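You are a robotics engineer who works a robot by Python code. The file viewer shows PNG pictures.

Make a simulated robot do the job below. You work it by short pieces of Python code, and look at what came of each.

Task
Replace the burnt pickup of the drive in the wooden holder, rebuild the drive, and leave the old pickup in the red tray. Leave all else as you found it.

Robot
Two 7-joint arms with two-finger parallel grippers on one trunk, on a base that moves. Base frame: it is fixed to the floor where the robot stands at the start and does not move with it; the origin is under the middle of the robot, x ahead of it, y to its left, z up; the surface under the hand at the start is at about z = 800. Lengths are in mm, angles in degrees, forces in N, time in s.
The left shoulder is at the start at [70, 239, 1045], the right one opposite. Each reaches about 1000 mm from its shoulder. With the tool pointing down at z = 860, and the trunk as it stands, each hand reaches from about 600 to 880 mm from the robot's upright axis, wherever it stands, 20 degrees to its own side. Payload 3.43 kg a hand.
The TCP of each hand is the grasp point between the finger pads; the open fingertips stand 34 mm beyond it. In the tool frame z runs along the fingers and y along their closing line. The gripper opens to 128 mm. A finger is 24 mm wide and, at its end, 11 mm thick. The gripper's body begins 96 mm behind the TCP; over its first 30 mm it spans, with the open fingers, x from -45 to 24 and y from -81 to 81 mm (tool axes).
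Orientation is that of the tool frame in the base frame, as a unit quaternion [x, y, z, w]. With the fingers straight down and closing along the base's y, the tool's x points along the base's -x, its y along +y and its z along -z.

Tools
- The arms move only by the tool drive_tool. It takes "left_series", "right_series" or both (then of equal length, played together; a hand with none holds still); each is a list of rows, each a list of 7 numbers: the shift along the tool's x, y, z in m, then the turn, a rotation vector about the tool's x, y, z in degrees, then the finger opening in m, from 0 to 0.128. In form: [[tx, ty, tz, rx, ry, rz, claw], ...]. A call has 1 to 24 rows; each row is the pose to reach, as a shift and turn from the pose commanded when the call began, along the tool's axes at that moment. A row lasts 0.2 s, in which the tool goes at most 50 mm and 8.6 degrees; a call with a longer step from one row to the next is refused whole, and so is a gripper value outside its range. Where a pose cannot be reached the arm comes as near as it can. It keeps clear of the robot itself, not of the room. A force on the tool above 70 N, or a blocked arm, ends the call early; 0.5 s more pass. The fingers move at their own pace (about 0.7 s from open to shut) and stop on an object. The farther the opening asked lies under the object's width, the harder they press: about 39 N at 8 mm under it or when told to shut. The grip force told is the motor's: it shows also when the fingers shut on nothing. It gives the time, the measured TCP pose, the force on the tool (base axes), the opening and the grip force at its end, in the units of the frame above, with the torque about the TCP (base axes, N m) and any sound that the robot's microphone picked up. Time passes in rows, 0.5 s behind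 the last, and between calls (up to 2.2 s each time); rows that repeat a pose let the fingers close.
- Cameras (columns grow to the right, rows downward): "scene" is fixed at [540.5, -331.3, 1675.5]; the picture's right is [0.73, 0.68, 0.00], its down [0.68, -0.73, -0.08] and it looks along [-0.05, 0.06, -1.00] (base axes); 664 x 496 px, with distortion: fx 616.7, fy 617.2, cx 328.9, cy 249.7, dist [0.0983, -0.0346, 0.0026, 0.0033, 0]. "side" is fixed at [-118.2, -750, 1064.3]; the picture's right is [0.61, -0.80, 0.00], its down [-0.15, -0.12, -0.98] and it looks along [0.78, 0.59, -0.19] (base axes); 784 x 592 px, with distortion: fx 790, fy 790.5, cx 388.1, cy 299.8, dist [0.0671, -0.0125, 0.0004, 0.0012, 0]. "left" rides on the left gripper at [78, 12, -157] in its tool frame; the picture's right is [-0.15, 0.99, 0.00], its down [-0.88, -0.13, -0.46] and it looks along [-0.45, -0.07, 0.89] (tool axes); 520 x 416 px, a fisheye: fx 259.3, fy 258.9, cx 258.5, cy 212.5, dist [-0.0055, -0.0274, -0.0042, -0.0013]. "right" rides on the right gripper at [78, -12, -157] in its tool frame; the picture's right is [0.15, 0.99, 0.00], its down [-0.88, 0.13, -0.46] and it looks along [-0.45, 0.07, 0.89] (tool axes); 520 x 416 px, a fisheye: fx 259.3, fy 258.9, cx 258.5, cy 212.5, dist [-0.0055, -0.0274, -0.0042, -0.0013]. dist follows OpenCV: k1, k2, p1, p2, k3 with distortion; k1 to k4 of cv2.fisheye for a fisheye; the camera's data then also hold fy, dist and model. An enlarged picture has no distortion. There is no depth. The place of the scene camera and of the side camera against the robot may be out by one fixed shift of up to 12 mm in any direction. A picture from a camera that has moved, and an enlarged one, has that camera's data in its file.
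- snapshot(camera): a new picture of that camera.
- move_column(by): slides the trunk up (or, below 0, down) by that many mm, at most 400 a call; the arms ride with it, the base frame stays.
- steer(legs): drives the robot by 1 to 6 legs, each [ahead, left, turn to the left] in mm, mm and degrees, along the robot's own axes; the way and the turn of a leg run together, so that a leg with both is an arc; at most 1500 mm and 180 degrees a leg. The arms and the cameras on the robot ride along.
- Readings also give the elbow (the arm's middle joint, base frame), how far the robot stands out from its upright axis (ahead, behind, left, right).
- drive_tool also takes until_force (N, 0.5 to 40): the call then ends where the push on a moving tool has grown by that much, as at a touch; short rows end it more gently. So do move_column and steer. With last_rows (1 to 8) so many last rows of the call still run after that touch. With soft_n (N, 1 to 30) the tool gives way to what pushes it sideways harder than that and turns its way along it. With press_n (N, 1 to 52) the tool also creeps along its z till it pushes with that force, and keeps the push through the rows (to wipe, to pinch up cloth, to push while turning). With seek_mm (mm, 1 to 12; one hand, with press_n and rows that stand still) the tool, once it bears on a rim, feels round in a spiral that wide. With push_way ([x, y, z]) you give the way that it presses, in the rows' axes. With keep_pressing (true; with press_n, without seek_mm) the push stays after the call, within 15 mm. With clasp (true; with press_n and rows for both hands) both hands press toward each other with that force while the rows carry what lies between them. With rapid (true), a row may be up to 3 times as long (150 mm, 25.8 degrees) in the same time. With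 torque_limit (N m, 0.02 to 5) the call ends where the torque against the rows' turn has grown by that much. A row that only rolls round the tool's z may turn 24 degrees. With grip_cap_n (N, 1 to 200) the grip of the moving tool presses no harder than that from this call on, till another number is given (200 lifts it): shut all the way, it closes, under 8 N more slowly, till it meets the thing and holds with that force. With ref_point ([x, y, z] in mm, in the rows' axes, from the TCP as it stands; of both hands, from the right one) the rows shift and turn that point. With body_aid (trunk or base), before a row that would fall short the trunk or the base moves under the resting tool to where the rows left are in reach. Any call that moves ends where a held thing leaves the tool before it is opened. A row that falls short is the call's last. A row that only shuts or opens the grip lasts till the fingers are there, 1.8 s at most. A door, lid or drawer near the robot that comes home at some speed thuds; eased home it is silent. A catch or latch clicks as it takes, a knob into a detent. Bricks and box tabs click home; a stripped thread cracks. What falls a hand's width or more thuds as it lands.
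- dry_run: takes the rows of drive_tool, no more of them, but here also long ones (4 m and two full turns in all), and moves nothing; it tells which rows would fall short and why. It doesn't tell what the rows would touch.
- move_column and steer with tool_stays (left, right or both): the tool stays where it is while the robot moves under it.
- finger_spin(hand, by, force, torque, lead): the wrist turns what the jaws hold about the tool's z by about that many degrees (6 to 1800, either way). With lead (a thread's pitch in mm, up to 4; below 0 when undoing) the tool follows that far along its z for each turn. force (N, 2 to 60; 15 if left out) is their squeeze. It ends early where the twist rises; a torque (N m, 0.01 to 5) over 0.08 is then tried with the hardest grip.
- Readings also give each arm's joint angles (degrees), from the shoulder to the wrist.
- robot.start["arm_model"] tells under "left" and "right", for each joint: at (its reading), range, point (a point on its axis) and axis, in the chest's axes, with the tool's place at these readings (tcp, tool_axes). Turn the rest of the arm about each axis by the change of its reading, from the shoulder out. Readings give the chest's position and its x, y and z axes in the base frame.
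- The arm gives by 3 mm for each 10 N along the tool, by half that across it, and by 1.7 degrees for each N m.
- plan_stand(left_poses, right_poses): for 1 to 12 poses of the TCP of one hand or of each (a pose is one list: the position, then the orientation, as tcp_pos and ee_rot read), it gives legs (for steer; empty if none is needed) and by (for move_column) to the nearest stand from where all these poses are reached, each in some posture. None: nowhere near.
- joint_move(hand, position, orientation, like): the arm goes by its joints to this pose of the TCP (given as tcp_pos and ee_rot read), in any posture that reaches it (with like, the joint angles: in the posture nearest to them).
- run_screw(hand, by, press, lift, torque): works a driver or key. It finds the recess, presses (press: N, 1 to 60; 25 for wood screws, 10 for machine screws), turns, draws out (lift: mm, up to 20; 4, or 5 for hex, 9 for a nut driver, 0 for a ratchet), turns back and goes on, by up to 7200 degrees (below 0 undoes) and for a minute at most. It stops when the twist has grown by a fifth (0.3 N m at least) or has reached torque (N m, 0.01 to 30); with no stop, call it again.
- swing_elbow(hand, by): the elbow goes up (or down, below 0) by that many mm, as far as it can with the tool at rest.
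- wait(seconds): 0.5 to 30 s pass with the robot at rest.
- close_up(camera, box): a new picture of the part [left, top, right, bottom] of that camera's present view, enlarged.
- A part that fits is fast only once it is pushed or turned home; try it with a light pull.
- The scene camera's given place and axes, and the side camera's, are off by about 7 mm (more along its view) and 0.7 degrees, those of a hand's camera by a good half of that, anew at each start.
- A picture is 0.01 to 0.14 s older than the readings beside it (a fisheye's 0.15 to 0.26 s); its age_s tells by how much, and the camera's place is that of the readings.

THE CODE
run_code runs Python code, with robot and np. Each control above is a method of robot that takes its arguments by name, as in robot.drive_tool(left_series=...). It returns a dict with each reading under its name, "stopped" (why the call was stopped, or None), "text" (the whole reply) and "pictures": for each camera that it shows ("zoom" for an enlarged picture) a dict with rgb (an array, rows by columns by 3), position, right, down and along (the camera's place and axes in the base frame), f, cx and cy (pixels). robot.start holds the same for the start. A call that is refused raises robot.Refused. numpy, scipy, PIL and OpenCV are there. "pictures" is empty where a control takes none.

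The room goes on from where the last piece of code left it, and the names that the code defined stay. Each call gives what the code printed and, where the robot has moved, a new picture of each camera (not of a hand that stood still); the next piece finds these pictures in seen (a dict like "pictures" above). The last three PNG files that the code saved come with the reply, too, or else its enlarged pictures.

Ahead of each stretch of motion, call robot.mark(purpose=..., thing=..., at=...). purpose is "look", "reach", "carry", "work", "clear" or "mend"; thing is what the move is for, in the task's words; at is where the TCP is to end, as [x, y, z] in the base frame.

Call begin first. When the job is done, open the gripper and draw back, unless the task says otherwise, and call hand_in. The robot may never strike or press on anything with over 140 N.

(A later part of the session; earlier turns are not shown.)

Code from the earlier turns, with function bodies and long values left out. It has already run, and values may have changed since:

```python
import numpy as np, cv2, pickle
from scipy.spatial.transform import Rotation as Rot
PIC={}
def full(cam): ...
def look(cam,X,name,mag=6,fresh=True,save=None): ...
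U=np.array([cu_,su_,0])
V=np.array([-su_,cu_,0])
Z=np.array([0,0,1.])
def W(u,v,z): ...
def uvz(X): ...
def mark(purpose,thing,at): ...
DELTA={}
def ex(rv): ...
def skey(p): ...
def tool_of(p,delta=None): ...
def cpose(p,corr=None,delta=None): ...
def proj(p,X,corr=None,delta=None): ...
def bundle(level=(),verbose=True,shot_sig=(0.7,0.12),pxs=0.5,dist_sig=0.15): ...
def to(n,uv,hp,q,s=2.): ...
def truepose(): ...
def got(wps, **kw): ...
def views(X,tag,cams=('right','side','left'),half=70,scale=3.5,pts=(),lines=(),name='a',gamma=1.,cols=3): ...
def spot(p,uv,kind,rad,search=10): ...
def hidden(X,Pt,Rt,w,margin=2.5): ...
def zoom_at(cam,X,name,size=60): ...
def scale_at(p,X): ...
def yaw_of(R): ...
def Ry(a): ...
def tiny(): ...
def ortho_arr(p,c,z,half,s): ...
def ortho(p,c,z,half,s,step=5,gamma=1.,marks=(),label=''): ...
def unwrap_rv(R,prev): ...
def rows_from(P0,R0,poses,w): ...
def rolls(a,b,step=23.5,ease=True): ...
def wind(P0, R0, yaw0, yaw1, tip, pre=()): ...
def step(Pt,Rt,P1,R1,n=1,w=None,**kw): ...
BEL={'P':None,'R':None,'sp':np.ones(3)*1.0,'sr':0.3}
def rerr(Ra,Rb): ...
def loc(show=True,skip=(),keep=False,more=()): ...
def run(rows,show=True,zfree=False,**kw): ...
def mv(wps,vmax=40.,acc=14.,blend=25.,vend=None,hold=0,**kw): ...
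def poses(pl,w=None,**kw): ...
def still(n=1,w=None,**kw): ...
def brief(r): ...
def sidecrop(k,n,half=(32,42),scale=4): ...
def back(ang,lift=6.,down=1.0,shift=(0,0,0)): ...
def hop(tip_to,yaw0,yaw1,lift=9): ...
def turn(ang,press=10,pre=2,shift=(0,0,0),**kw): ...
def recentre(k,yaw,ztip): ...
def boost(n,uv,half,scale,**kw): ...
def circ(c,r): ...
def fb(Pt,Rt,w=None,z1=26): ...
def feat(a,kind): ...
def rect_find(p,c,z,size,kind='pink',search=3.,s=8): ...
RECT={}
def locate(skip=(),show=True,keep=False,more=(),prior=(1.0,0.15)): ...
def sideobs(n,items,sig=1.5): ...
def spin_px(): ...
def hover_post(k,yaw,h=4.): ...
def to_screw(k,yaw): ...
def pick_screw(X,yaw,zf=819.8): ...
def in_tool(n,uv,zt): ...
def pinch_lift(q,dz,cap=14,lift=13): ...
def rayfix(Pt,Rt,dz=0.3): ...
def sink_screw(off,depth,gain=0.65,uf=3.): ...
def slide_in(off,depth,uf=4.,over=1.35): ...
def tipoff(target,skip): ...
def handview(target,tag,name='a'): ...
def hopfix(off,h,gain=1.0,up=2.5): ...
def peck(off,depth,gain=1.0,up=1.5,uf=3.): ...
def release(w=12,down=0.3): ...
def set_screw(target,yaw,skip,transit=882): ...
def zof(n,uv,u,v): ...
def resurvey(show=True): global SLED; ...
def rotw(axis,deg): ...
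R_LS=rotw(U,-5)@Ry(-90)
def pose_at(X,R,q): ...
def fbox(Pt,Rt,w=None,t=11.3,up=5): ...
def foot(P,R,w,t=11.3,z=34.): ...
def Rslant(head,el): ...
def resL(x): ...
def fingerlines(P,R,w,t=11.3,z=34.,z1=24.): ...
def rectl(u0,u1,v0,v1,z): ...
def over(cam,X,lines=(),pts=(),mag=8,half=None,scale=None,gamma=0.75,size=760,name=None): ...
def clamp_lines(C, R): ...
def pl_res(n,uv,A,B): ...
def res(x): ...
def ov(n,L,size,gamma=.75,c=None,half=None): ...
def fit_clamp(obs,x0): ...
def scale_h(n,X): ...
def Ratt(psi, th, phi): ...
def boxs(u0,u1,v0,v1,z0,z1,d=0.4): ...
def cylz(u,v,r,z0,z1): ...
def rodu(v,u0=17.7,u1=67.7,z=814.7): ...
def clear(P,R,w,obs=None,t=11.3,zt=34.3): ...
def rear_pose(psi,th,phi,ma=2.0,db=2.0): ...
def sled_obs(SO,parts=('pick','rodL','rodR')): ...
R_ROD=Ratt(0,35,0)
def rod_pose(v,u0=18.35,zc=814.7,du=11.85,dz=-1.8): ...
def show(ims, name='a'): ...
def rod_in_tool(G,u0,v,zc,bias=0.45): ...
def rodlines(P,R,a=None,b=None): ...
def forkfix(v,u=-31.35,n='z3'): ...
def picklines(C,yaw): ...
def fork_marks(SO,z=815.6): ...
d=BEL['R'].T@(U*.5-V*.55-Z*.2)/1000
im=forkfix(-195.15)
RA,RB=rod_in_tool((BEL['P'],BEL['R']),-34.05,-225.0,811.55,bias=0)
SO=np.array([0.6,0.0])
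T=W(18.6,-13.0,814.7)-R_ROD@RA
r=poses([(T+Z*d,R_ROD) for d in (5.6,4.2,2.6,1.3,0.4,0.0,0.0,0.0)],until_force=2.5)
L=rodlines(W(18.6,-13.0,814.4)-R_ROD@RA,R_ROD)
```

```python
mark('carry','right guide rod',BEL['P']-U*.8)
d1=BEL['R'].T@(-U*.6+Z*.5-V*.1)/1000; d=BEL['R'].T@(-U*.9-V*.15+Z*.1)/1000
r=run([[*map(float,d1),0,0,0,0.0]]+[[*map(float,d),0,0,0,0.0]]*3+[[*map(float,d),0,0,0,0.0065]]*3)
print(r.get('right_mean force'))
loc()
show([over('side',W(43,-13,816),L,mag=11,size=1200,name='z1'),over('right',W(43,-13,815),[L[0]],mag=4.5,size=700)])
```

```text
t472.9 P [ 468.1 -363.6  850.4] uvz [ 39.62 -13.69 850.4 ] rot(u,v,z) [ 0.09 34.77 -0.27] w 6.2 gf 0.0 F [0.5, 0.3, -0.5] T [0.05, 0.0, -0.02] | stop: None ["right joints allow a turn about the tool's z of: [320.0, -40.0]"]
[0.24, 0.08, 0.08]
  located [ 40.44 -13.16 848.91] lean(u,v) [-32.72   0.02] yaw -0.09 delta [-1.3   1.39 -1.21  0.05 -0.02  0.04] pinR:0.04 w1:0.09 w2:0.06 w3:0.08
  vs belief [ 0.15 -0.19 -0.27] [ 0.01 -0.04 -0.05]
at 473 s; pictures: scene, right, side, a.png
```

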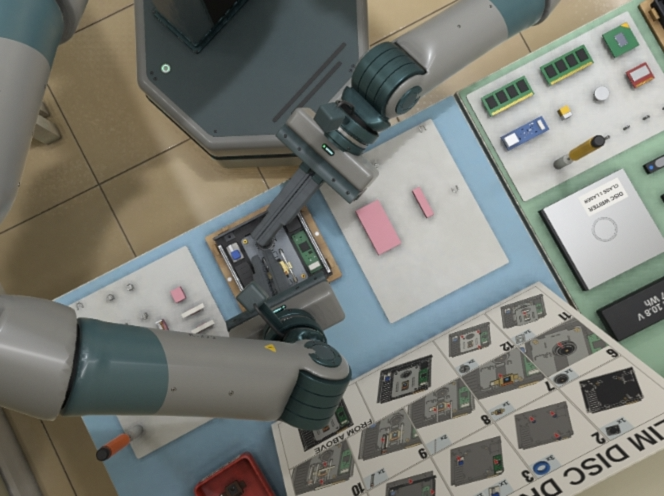

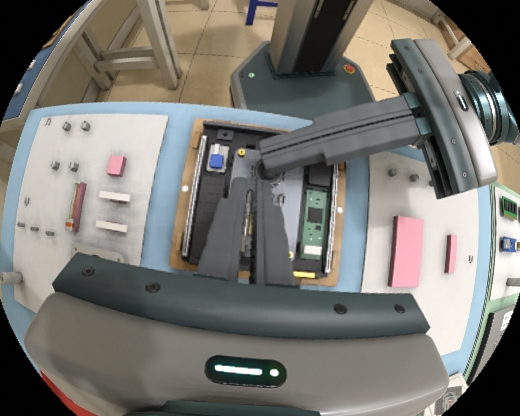

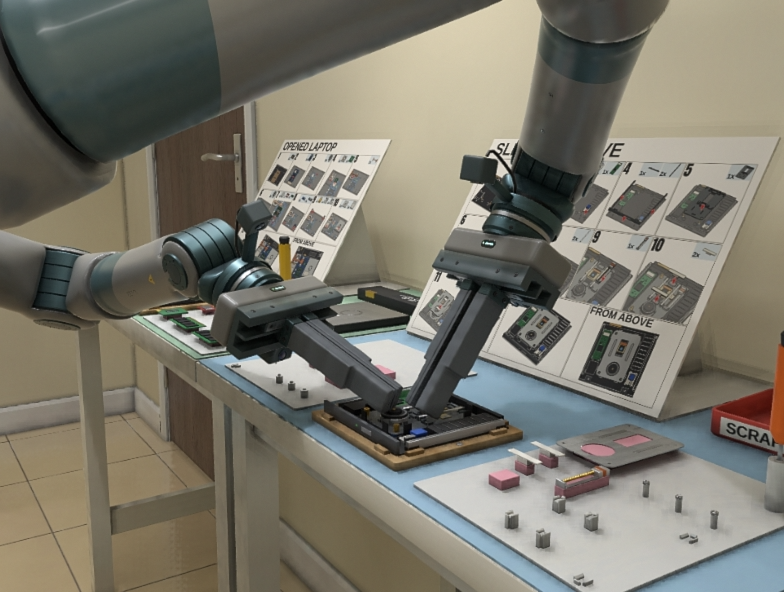

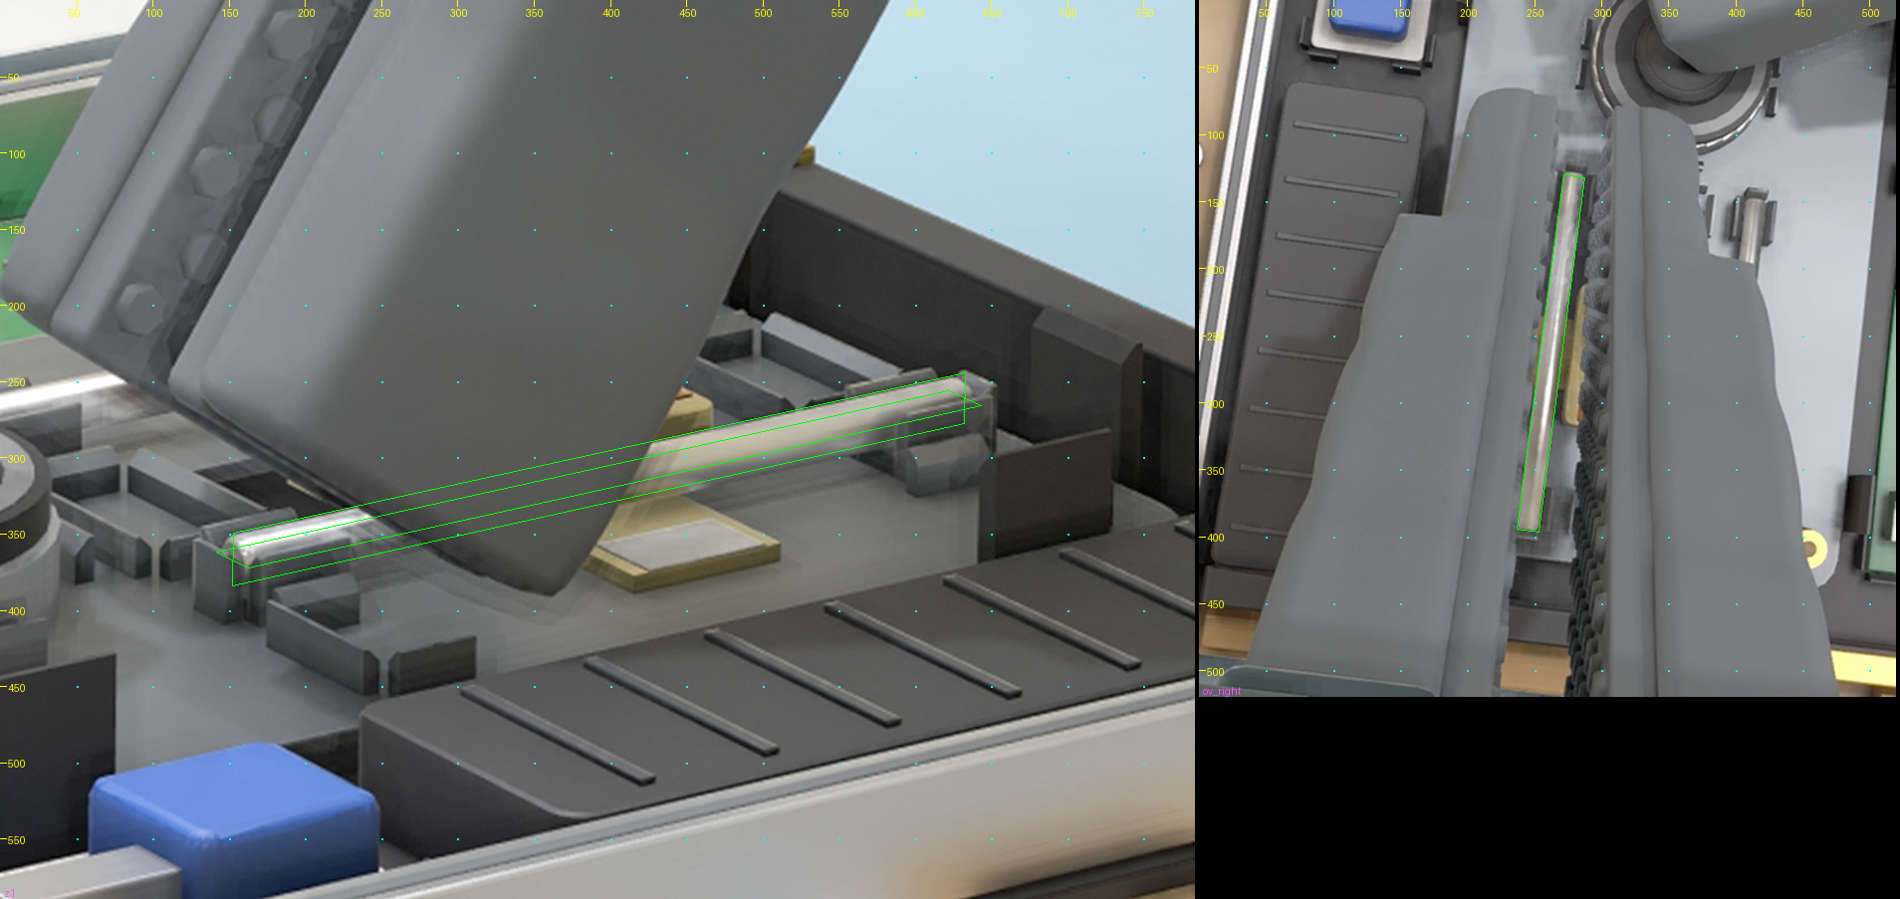

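```python
look('scene',W(52,-179.5,812),'s2',9)
ortho('s2',(52,-179.5),814.65,(28,10),14,step=2,gamma=1).save('b.png')
BEL['P']=BEL['P']-Z*.9
T=W(52.45,-188.7,848.05)
mark('reach','lead screw',T)
r=mv([(BEL['P']+Z*22+U*2,R_ROD,6.5),(W(50,-70,885),Ratt(-25,18,0),25),(T+Z*26+V*12,R_LS,53),(T+Z*6.5,R_LS,53)],blend=[12,40,14],hold=3)
RECT['f6']=((16,16),'pink')
look('scene',W(8.5,-140,809.65),'s3',12); c,ok,q=rect_find(PIC['s3'],(8.5,-140.3),809.65,(16,16),'pink'); print(c,ok,q)
RECT.pop('f6')
loc(show=2)
L=fingerlines(BEL['P'],BEL['R'],r['right_grip_width'])
show([over('side',W(52,-183,816),L,mag=7,size=1000,name='z1'),over('right',W(52,-180,814),L,mag=5,size=800,name='z2')])
print(r['right_elbow'],r['right_joint angles'])
```

```text
t477.2 P [ 418.5 -532.4  855. ] uvz [  51.14 -189.25  855.  ] rot(u,v,z) [ -4.08  -3.96 -89.94] w 52.3 gf 0.1 F [0.3, -0.6, 0.2] T [-0.04, 0.0, 0.0] | stop: None ["right joints allow a turn about the tool's z of: [230.0, -130.0]"]
[   7.3  -141.24] False [  0.   376.85   0.02  79.19]
  located [  50.48 -187.81  855.33] lean(u,v) [-0.03 -5.  ] yaw -89.98 delta [ 1.66  0.4   0.2   0.08 -0.05  0.02] pinR:0.02
  vs belief [-1.97  0.89  0.78] [-0.01  0.03  0.02]
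[153.9, -583.3, 1283.5] [-11.8, 127.1, -11.2, 119.7, -69.6, 56.6, -45.8]
at 477 s; pictures: scene, right, side, b.png, a.png
```

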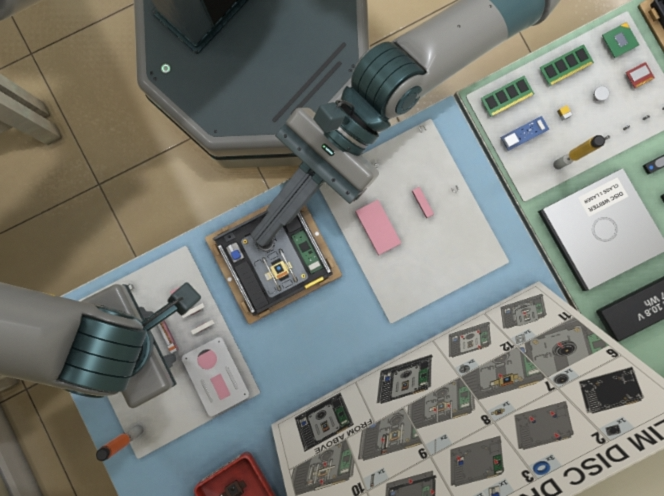

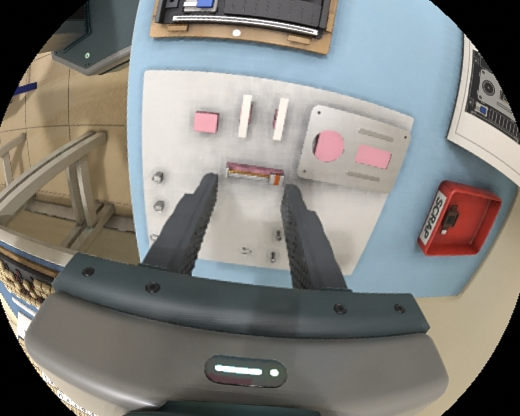

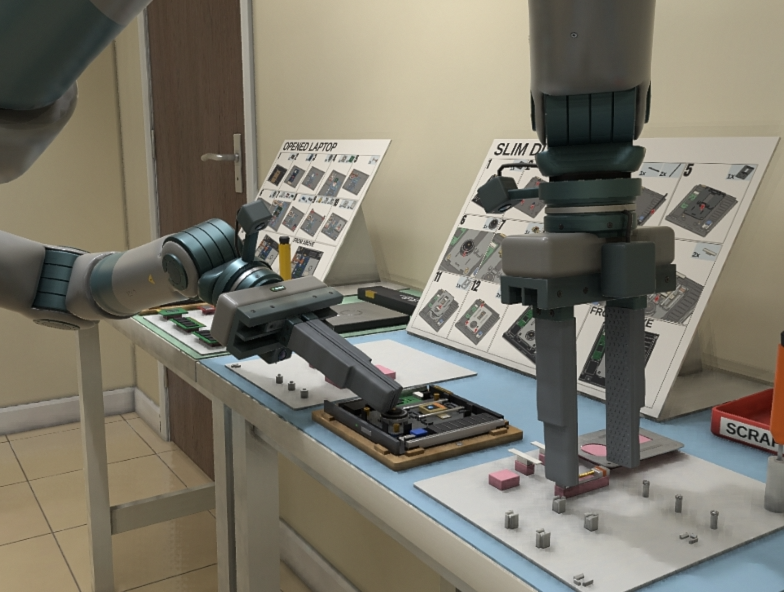

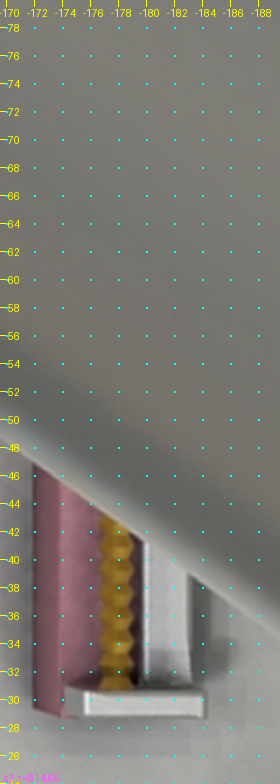

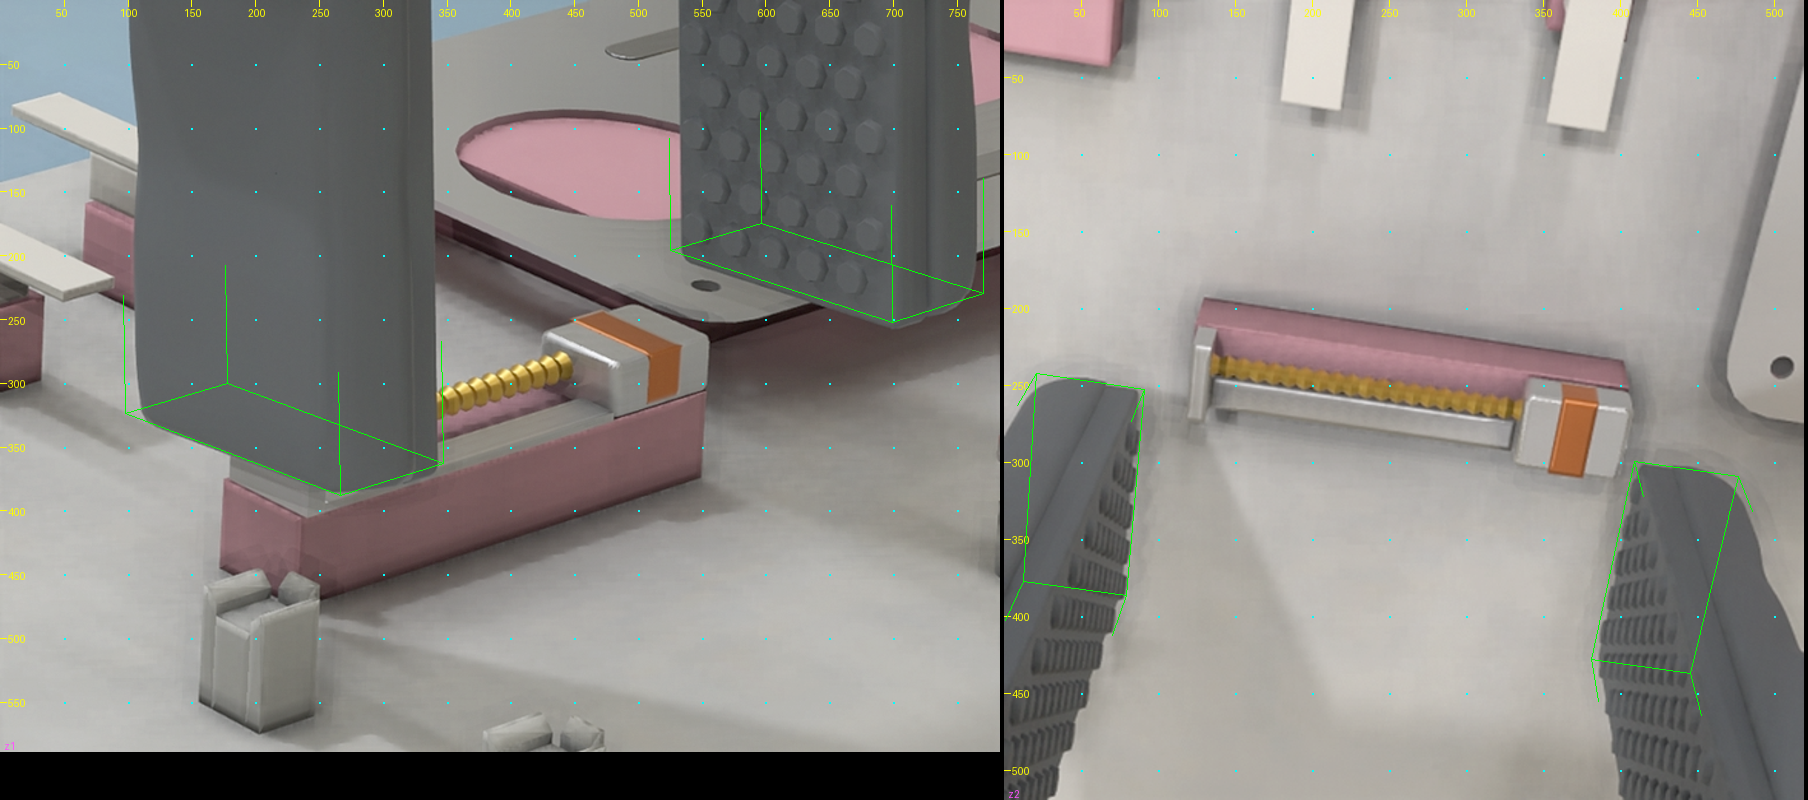

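```python
def ls_lines(u0,vc,zt): return [rectl(u0,u0+1.9,vc-4.4,vc+4.4,zt),rectl(u0+35.8,u0+47.8,vc-4.4,vc+4.4,zt),rectl(u0,u0+47.8,vc-4.4,vc+4.4,zt-5)]
im=ortho('z2',(52.7,-179.8),814.65,(28,9),16,step=2,marks=[[uvz(p)[:2] for p in l] for l in ls_lines(28.8,-179.8,814.65)[:2]]).rotate(-90,expand=True)
show([im,ov('z1',ls_lines(28.8,-179.8,814.65),900)])
```

```text
at 477 s; pictures: a.png
```

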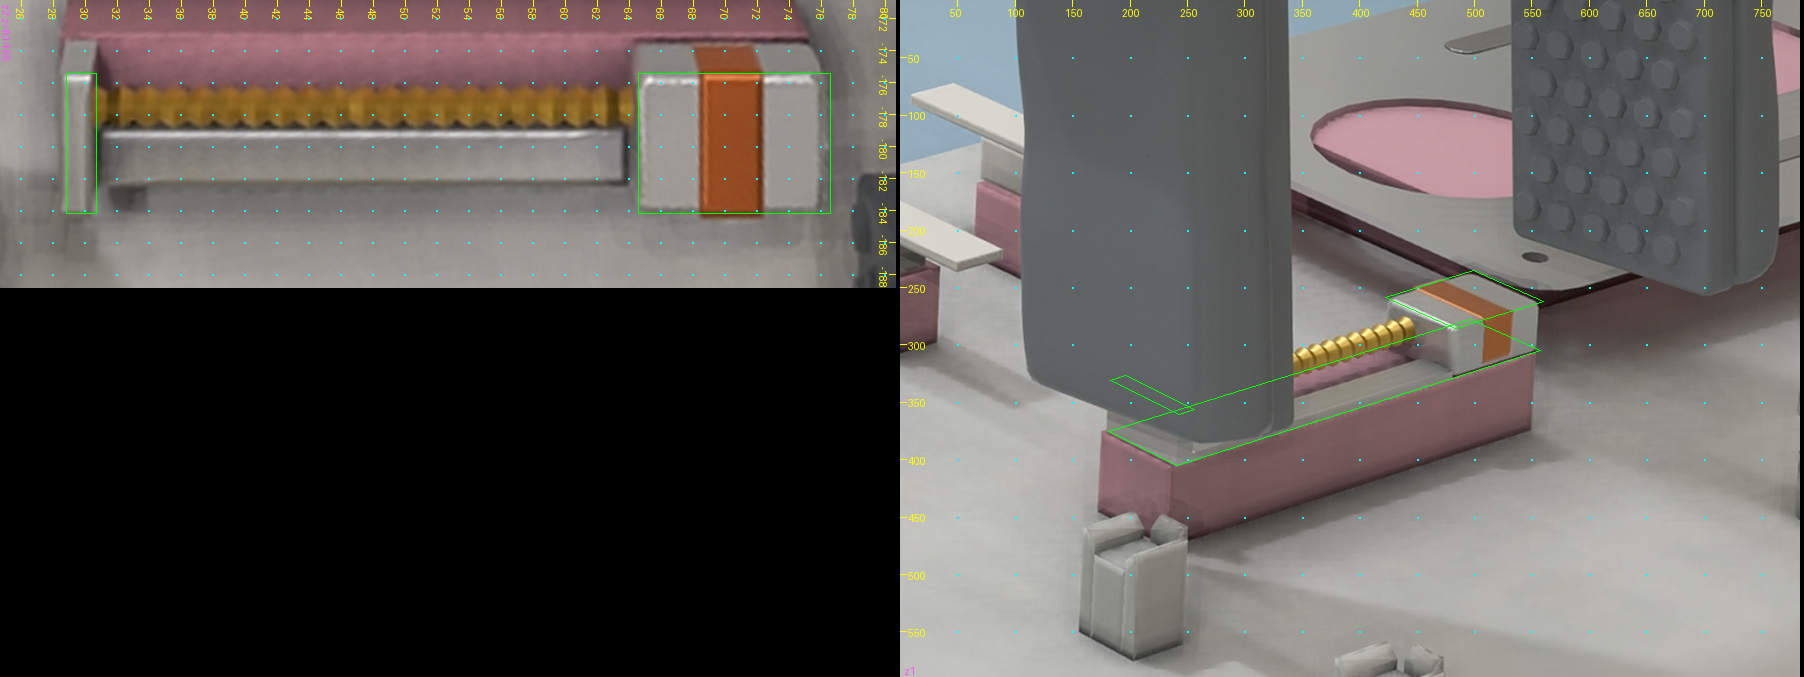

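```python
T=W(52.65,-189.0,847.8)
BEL['P']=BEL['P']+U*.55-Z*.55-V*.15
r=poses([(T+Z*d,R_LS) for d in (5.8,4.0,2.3,1.0,0.2,0,0,0)],until_force=2.0)
BEL['sp']=np.array([.6,.6,.3])
loc(); print(r.get('right_mean force'))
L=fingerlines(BEL['P'],BEL['R'],r['right_grip_width'])
look('right',W(52,-180,814),'z2',5)
im=ortho('z2',(52.7,-179.8),814.65,(28,9),16,step=2,marks=[[uvz(p)[:2] for p in l] for l in ls_lines(28.8,-179.8,814.65)[:2]]).rotate(-90,expand=True)
show([over('side',W(52,-183,814),L,mag=7,size=1000,name='z1'),im])
```

```text
t479.0 P [ 420.2 -533.4  849.5] uvz [  53.08 -189.6   849.5 ] rot(u,v,z) [ -4.08  -3.96 -89.94] w 52.3 gf 0.0 F [0.2, -0.5, 0.5] T [0.04, -0.04, 0.02] | stop: None ["right joints allow a turn about the tool's z of: [230.0, -130.0]"]
  located [  52.58 -188.73  847.92] lean(u,v) [-0.02 -4.98] yaw -89.97 delta [ 1.58  0.24  0.73  0.05 -0.15  0.17] pinR:0.02
  vs belief [-0.07  0.27  0.12] [0.01 0.02 0.03]
[-0.3, 0.37, 0.07]
at 479 s; pictures: scene, right, side, a.png
```

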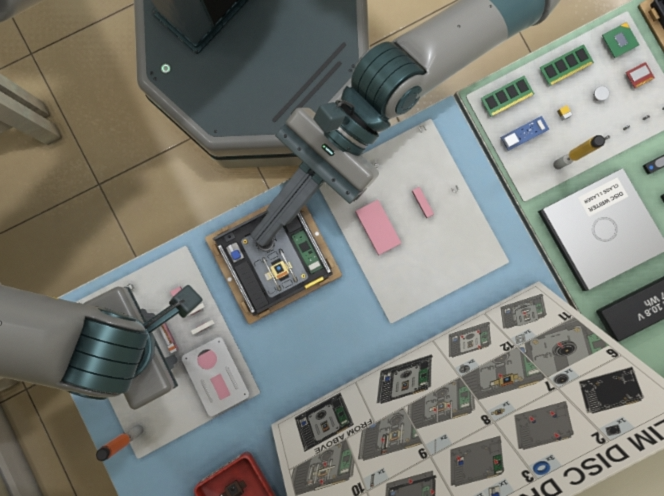

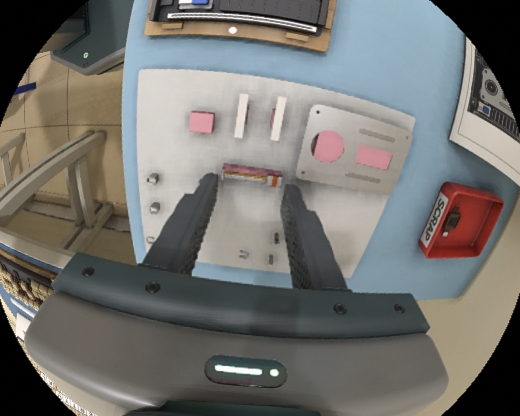

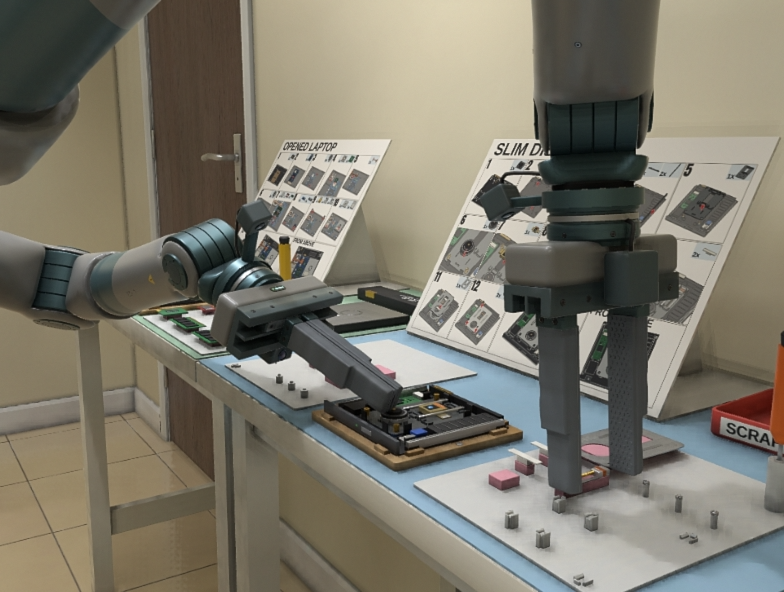

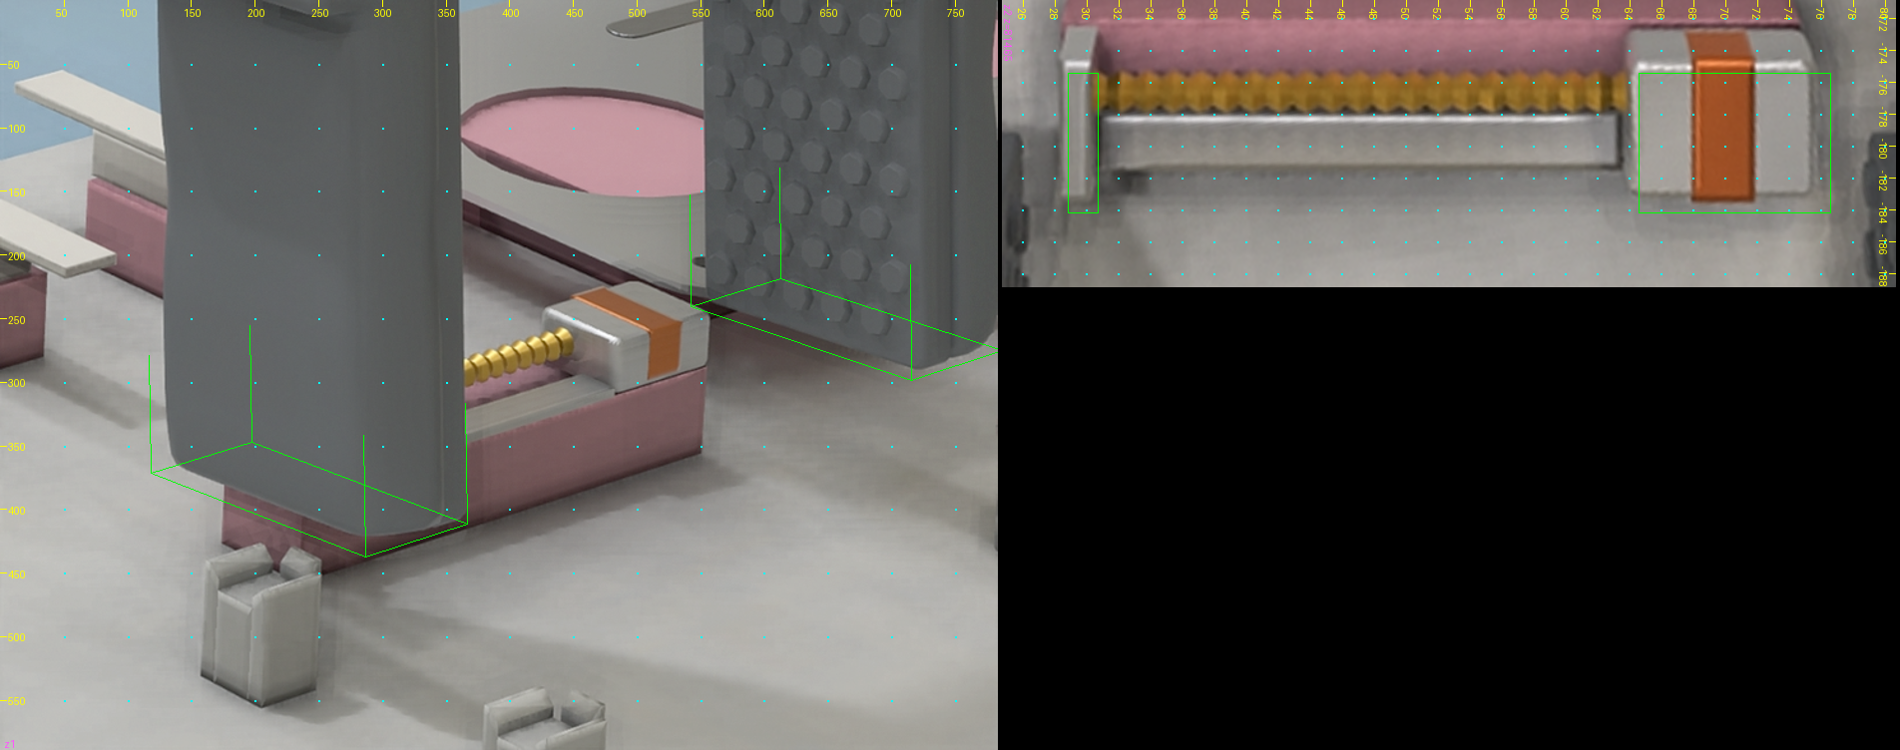

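```python
BEL['P']=W(53.05,-189.2,848.95)
r=poses([(T+Z*d,R_LS) for d in (0.3,-0.1,-0.1,-0.1)],until_force=2.0)
BEL['P']=T.copy()
def onbelief():
    f=full('right'); Pt,Rt=tool_of(f,{}); DELTA[skey(f)]=np.r_[Rt.T@(BEL['P']-Pt),np.degrees(Rot.from_matrix(Rt.T@BEL['R']).as_rotvec())]
onbelief(); print(r.get('right_mean force'))
L=fingerlines(BEL['P'],BEL['R'],r['right_grip_width'])
look('right',W(52,-180,814),'z2',5,fresh=False)
im=ortho('z2',(52.7,-179.8),814.65,(28,9),16,step=2,marks=[[uvz(p)[:2] for p in l] for l in ls_lines(28.8,-179.8,814.65)[:2]]).rotate(-90,expand=True)
show([over('side',W(52,-183,814),L,mag=7,size=1000,name='z1'),im])
```

```text
t480.0 P [ 419.8 -532.9  847.6] uvz [  52.54 -189.27  847.6 ] rot(u,v,z) [ -4.08  -3.96 -89.94] w 52.3 gf 0.0 F [-0.5, -0.4, 0.7] T [0.02, -0.02, 0.03] | stop: None ["right joints allow a turn about the tool's z of: [230.0, -130.0]"]
[-0.27, 0.07, 0.08]
at 480 s; pictures: scene, side, a.png
```

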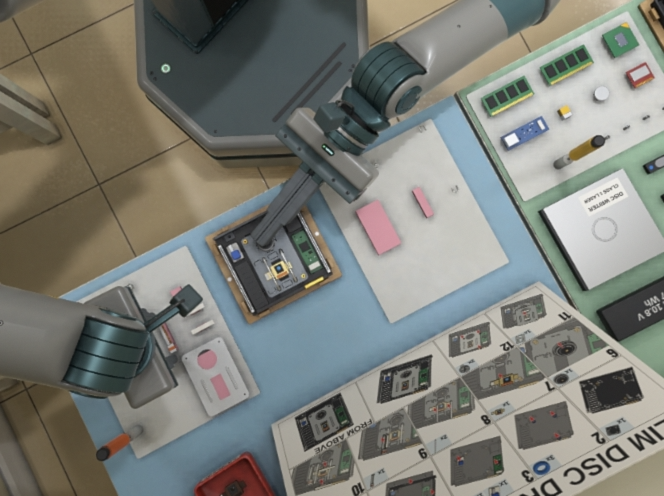

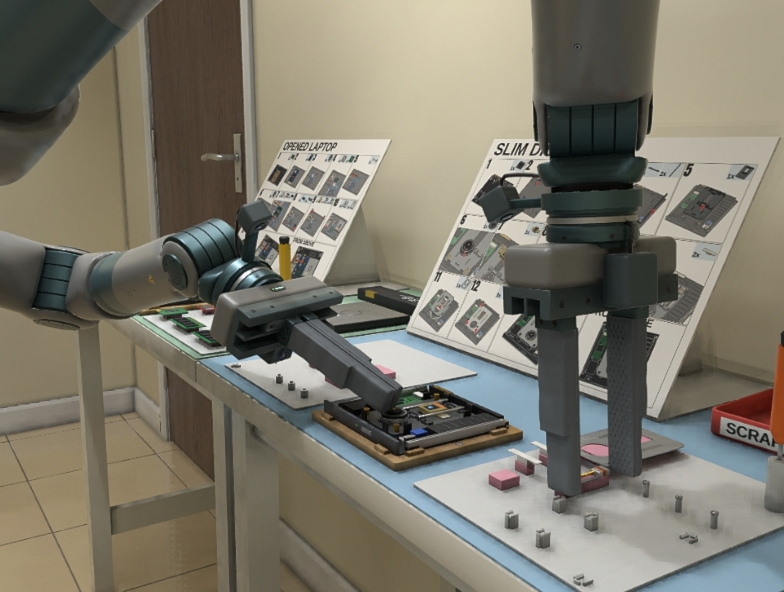

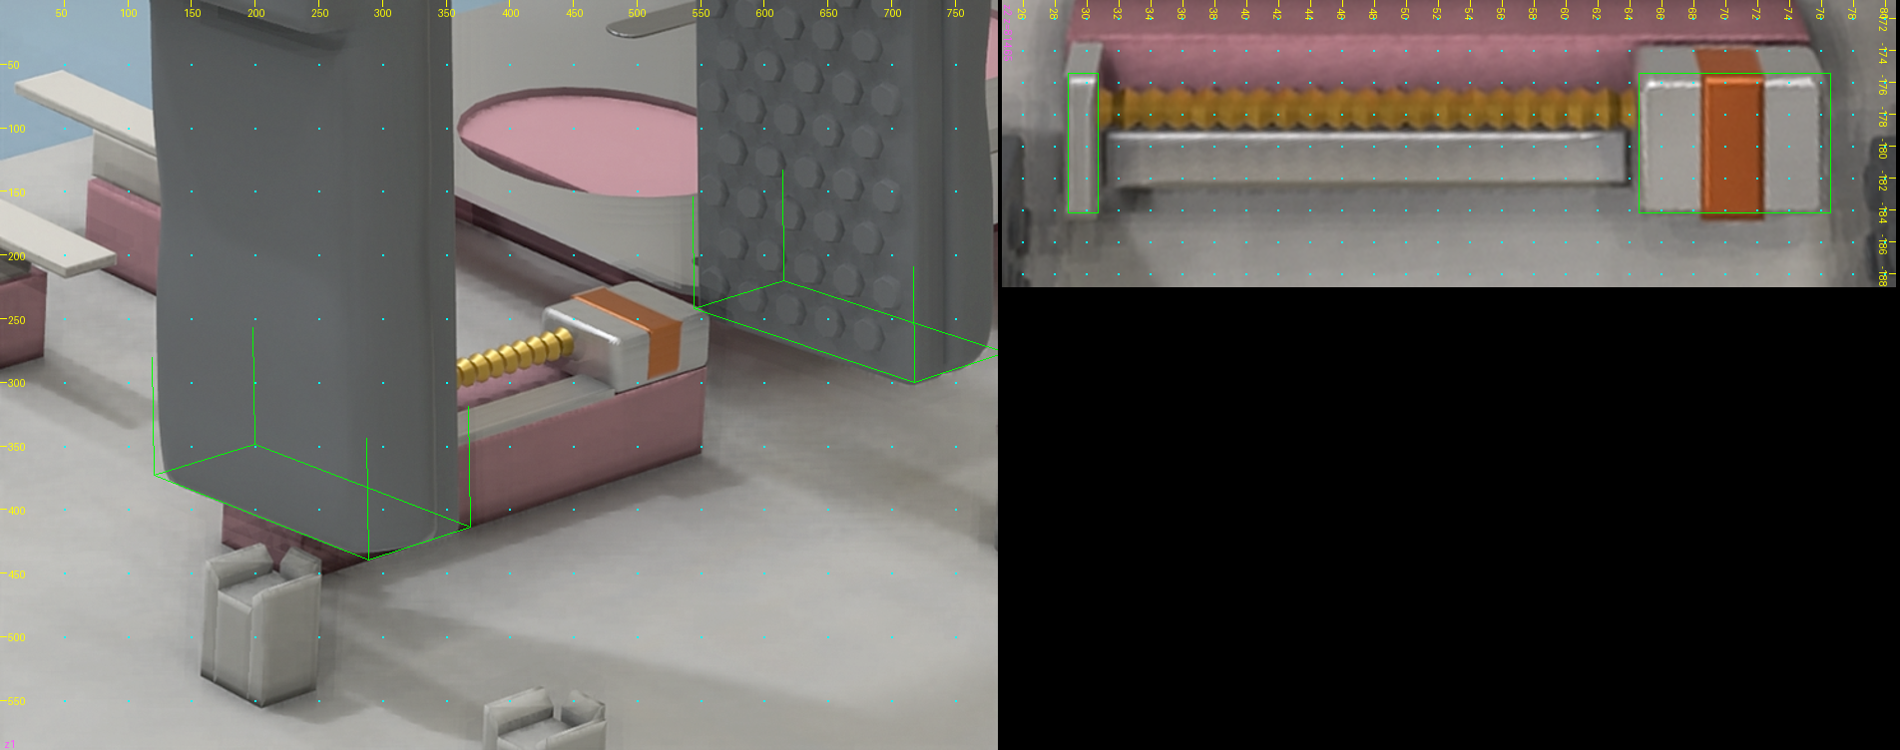

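```python
BEL['P']=W(52.6,-188.85,847.7)
r=run([[0,0,0,0,0,0,0.049]]+[[0,0,0,0,0,0,0.042]]*2,grip_cap_n=22)
assert 45.5<r['right_grip_width']<48
LSC=BEL['R'].T@(W(52.6,-179.8,814.65)-BEL['P']); print(LSC)
T=W(42.45,-22.88,816.65)-R_LS@LSC; print(uvz(T))
mark('carry','lead screw',T)
r=mv([(BEL['P']+Z*25,R_LS,None),(T+Z*24-V*14,R_LS,None),(T+Z*8,R_LS,None)],blend=[14,12],hold=3)
loc(show=2); C=uvz(BEL['P']+BEL['R']@LSC); print(C,r['left_ft_force'])
L=fingerlines(BEL['P'],BEL['R'],r['right_grip_width'])+ls_lines(C[0]-23.9,C[1],C[2])
def lsg_lines(SO,z=814.5): return [[W(SO[0]+a,SO[1]+b,z),W(SO[0]+c,SO[1]+d,z)] for a,b,c,d in[(16.8,-18.3,16.8,-27.4),(67.3,-18.3,67.3,-27.4),(18,-17,23,-17),(18,-28.7,23,-28.7),(61,-17,66,-17),(61,-28.7,66,-28.7)]]
show([over('side',W(42,-23,820),L+lsg_lines(SO),mag=8,size=1000,name='z1'),over('right',W(42,-23,818),L+lsg_lines(SO),mag=5,size=800,name='z2')])
```

```text
t481.0 P [ 420.2 -533.2  847.9] uvz [  53.01 -189.41  847.9 ] rot(u,v,z) [ -4.08  -3.96 -89.94] w 47.3 gf 18.9 F [-0.3, 0.2, -0.1] T [-0.01, 0.0, -0.01] | stop: None ["right joints allow a turn about the tool's z of: [230.0, -130.0]"]
[11.9  -0.   32.14]
[ 42.45 -31.93 849.7 ]
t483.3 P [ 463.8 -382.   857.4] uvz [ 41.92 -32.44 857.4 ] rot(u,v,z) [ -3.96  -3.94 -89.95] w 47.3 gf 19.0 F [-0.1, 0.2, -1.1] T [0.02, 0.0, -0.03] | stop: None ["right joints allow a turn about the tool's z of: [200.0, -150.0]"]
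  located [ 41.98 -31.89 858.45] lean(u,v) [-0.02 -5.02] yaw -89.93 delta [ 0.07  0.77 -0.66 -0.02 -0.23  0.01] pinR:0.08 w1:0.11 w2:0.03 w3:0.03 bC:0.13 con:0.07
  vs belief [-0.47  0.04  0.75] [-0.02  0.02  0.07]
[ 41.95 -22.85 825.4 ] [1.6, 0.3, 19.5]
at 483 s; pictures: scene, right, side, a.png
```

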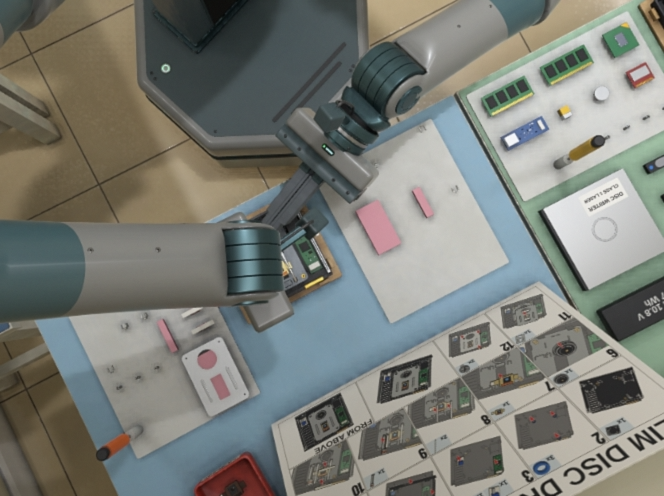

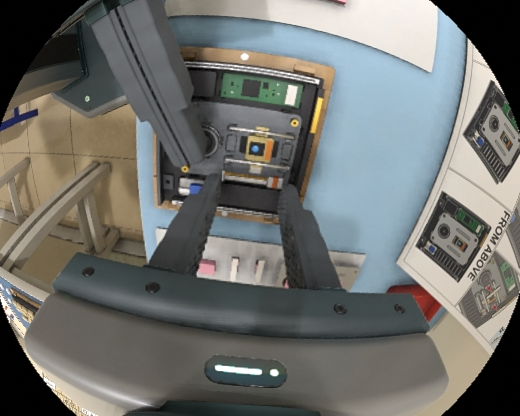

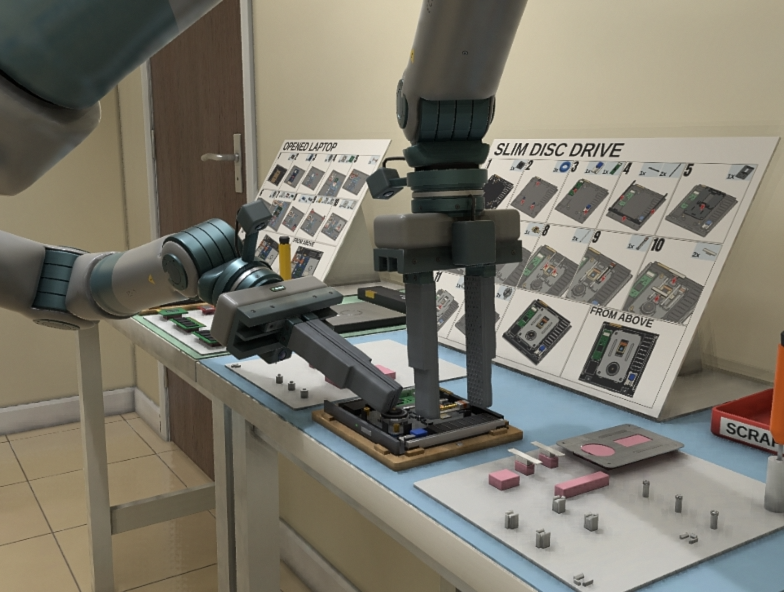

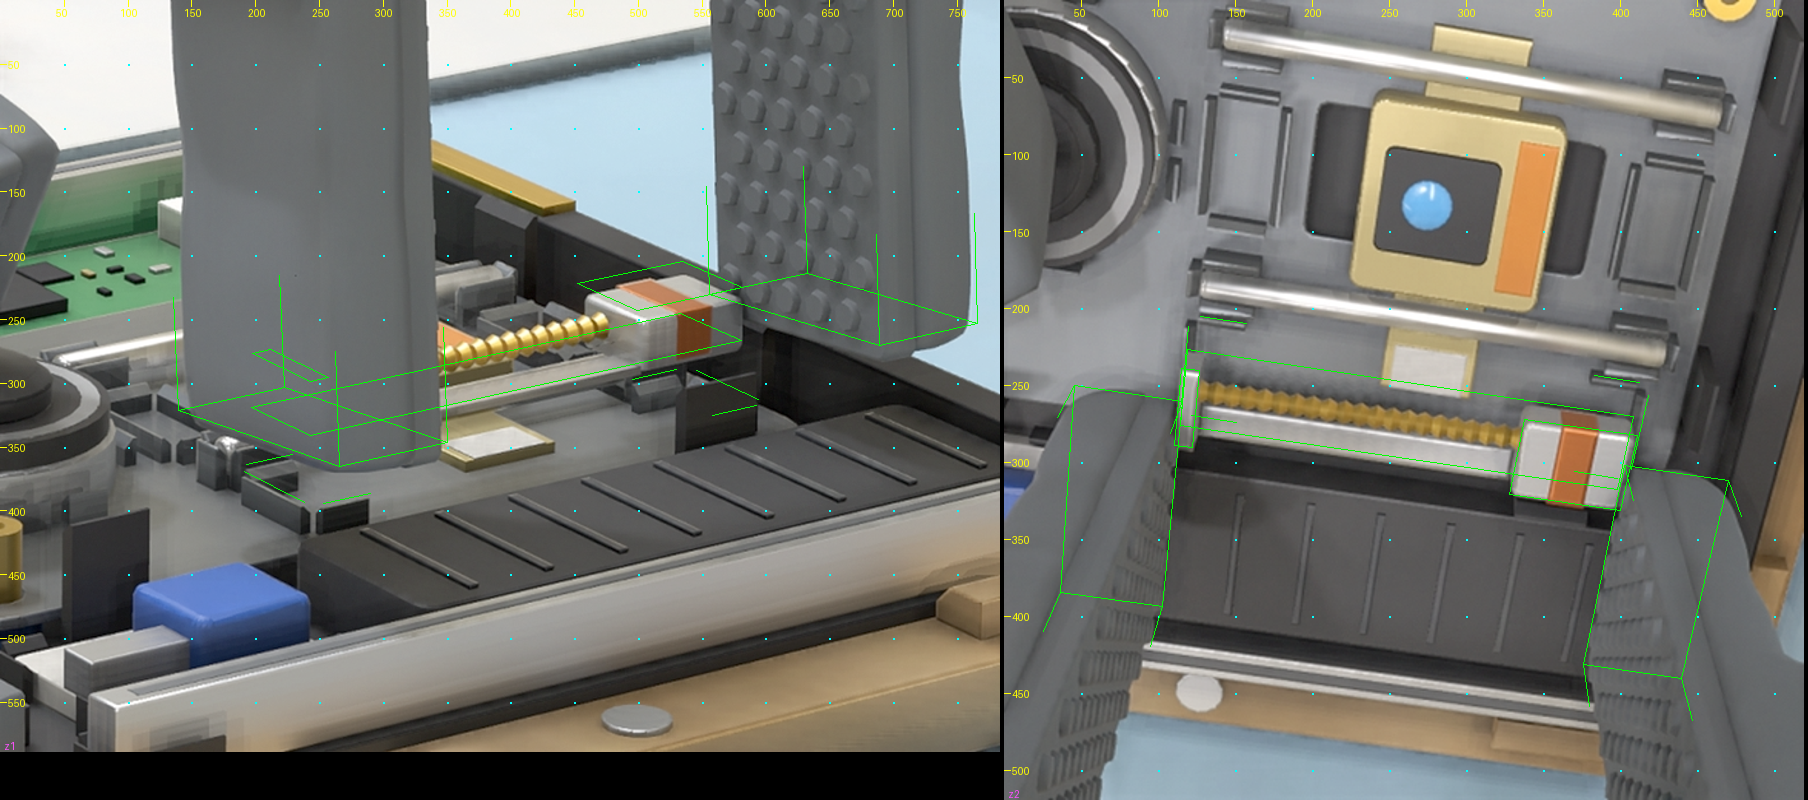

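```python
BEL['P']=BEL['P']-Z*1.1+U*.1
r=poses([(T+Z*d,R_LS) for d in (6.2,4.6,3.2,2.2,1.5,1.1,1.1,1.1)],until_force=2.5)
BEL['P']=BEL['P']+Z*(1.1 if not r['stopped'] else 0.5); BEL['sp']=np.array([.6,.6,.8])
loc(); C=uvz(BEL['P']+BEL['R']@LSC); print(C,r.get('right_mean force'))
L=ls_lines(42.45-23.9,-22.88,816.65)
show([over('side',W(42,-23,816),L+lsg_lines(SO),mag=9,size=1000,name='z1'),over('right',W(42,-23,816),L[:2]+lsg_lines(SO),mag=6,size=800,name='z2')])
```

```text
t485.1 P [ 464.  -382.2  852.2] uvz [ 42.17 -32.56 852.2 ] rot(u,v,z) [ -3.98  -3.81 -89.85] w 47.3 gf 19.5 F [-0.6, 1.9, 1.1] T [0.04, 0.0, 0.01] | stop: None ["right joints allow a turn about the tool's z of: [200.0, -150.0]"]
  located [ 43.14 -32.19 852.47] lean(u,v) [-0.03 -4.99] yaw -89.95 delta [ 1.64  0.9  -1.21 -0.12 -0.18  0.04] pinR:0.07 w1:0.08 w2:0.03 w3:0.02 bC:0.10 con:0.08
  vs belief [ 0.69 -0.26  0.57] [0.   0.04 0.05]
[ 43.12 -23.14 819.42] [-0.47, 1.61, 1.16]
at 485 s; pictures: scene, right, side, a.png
```

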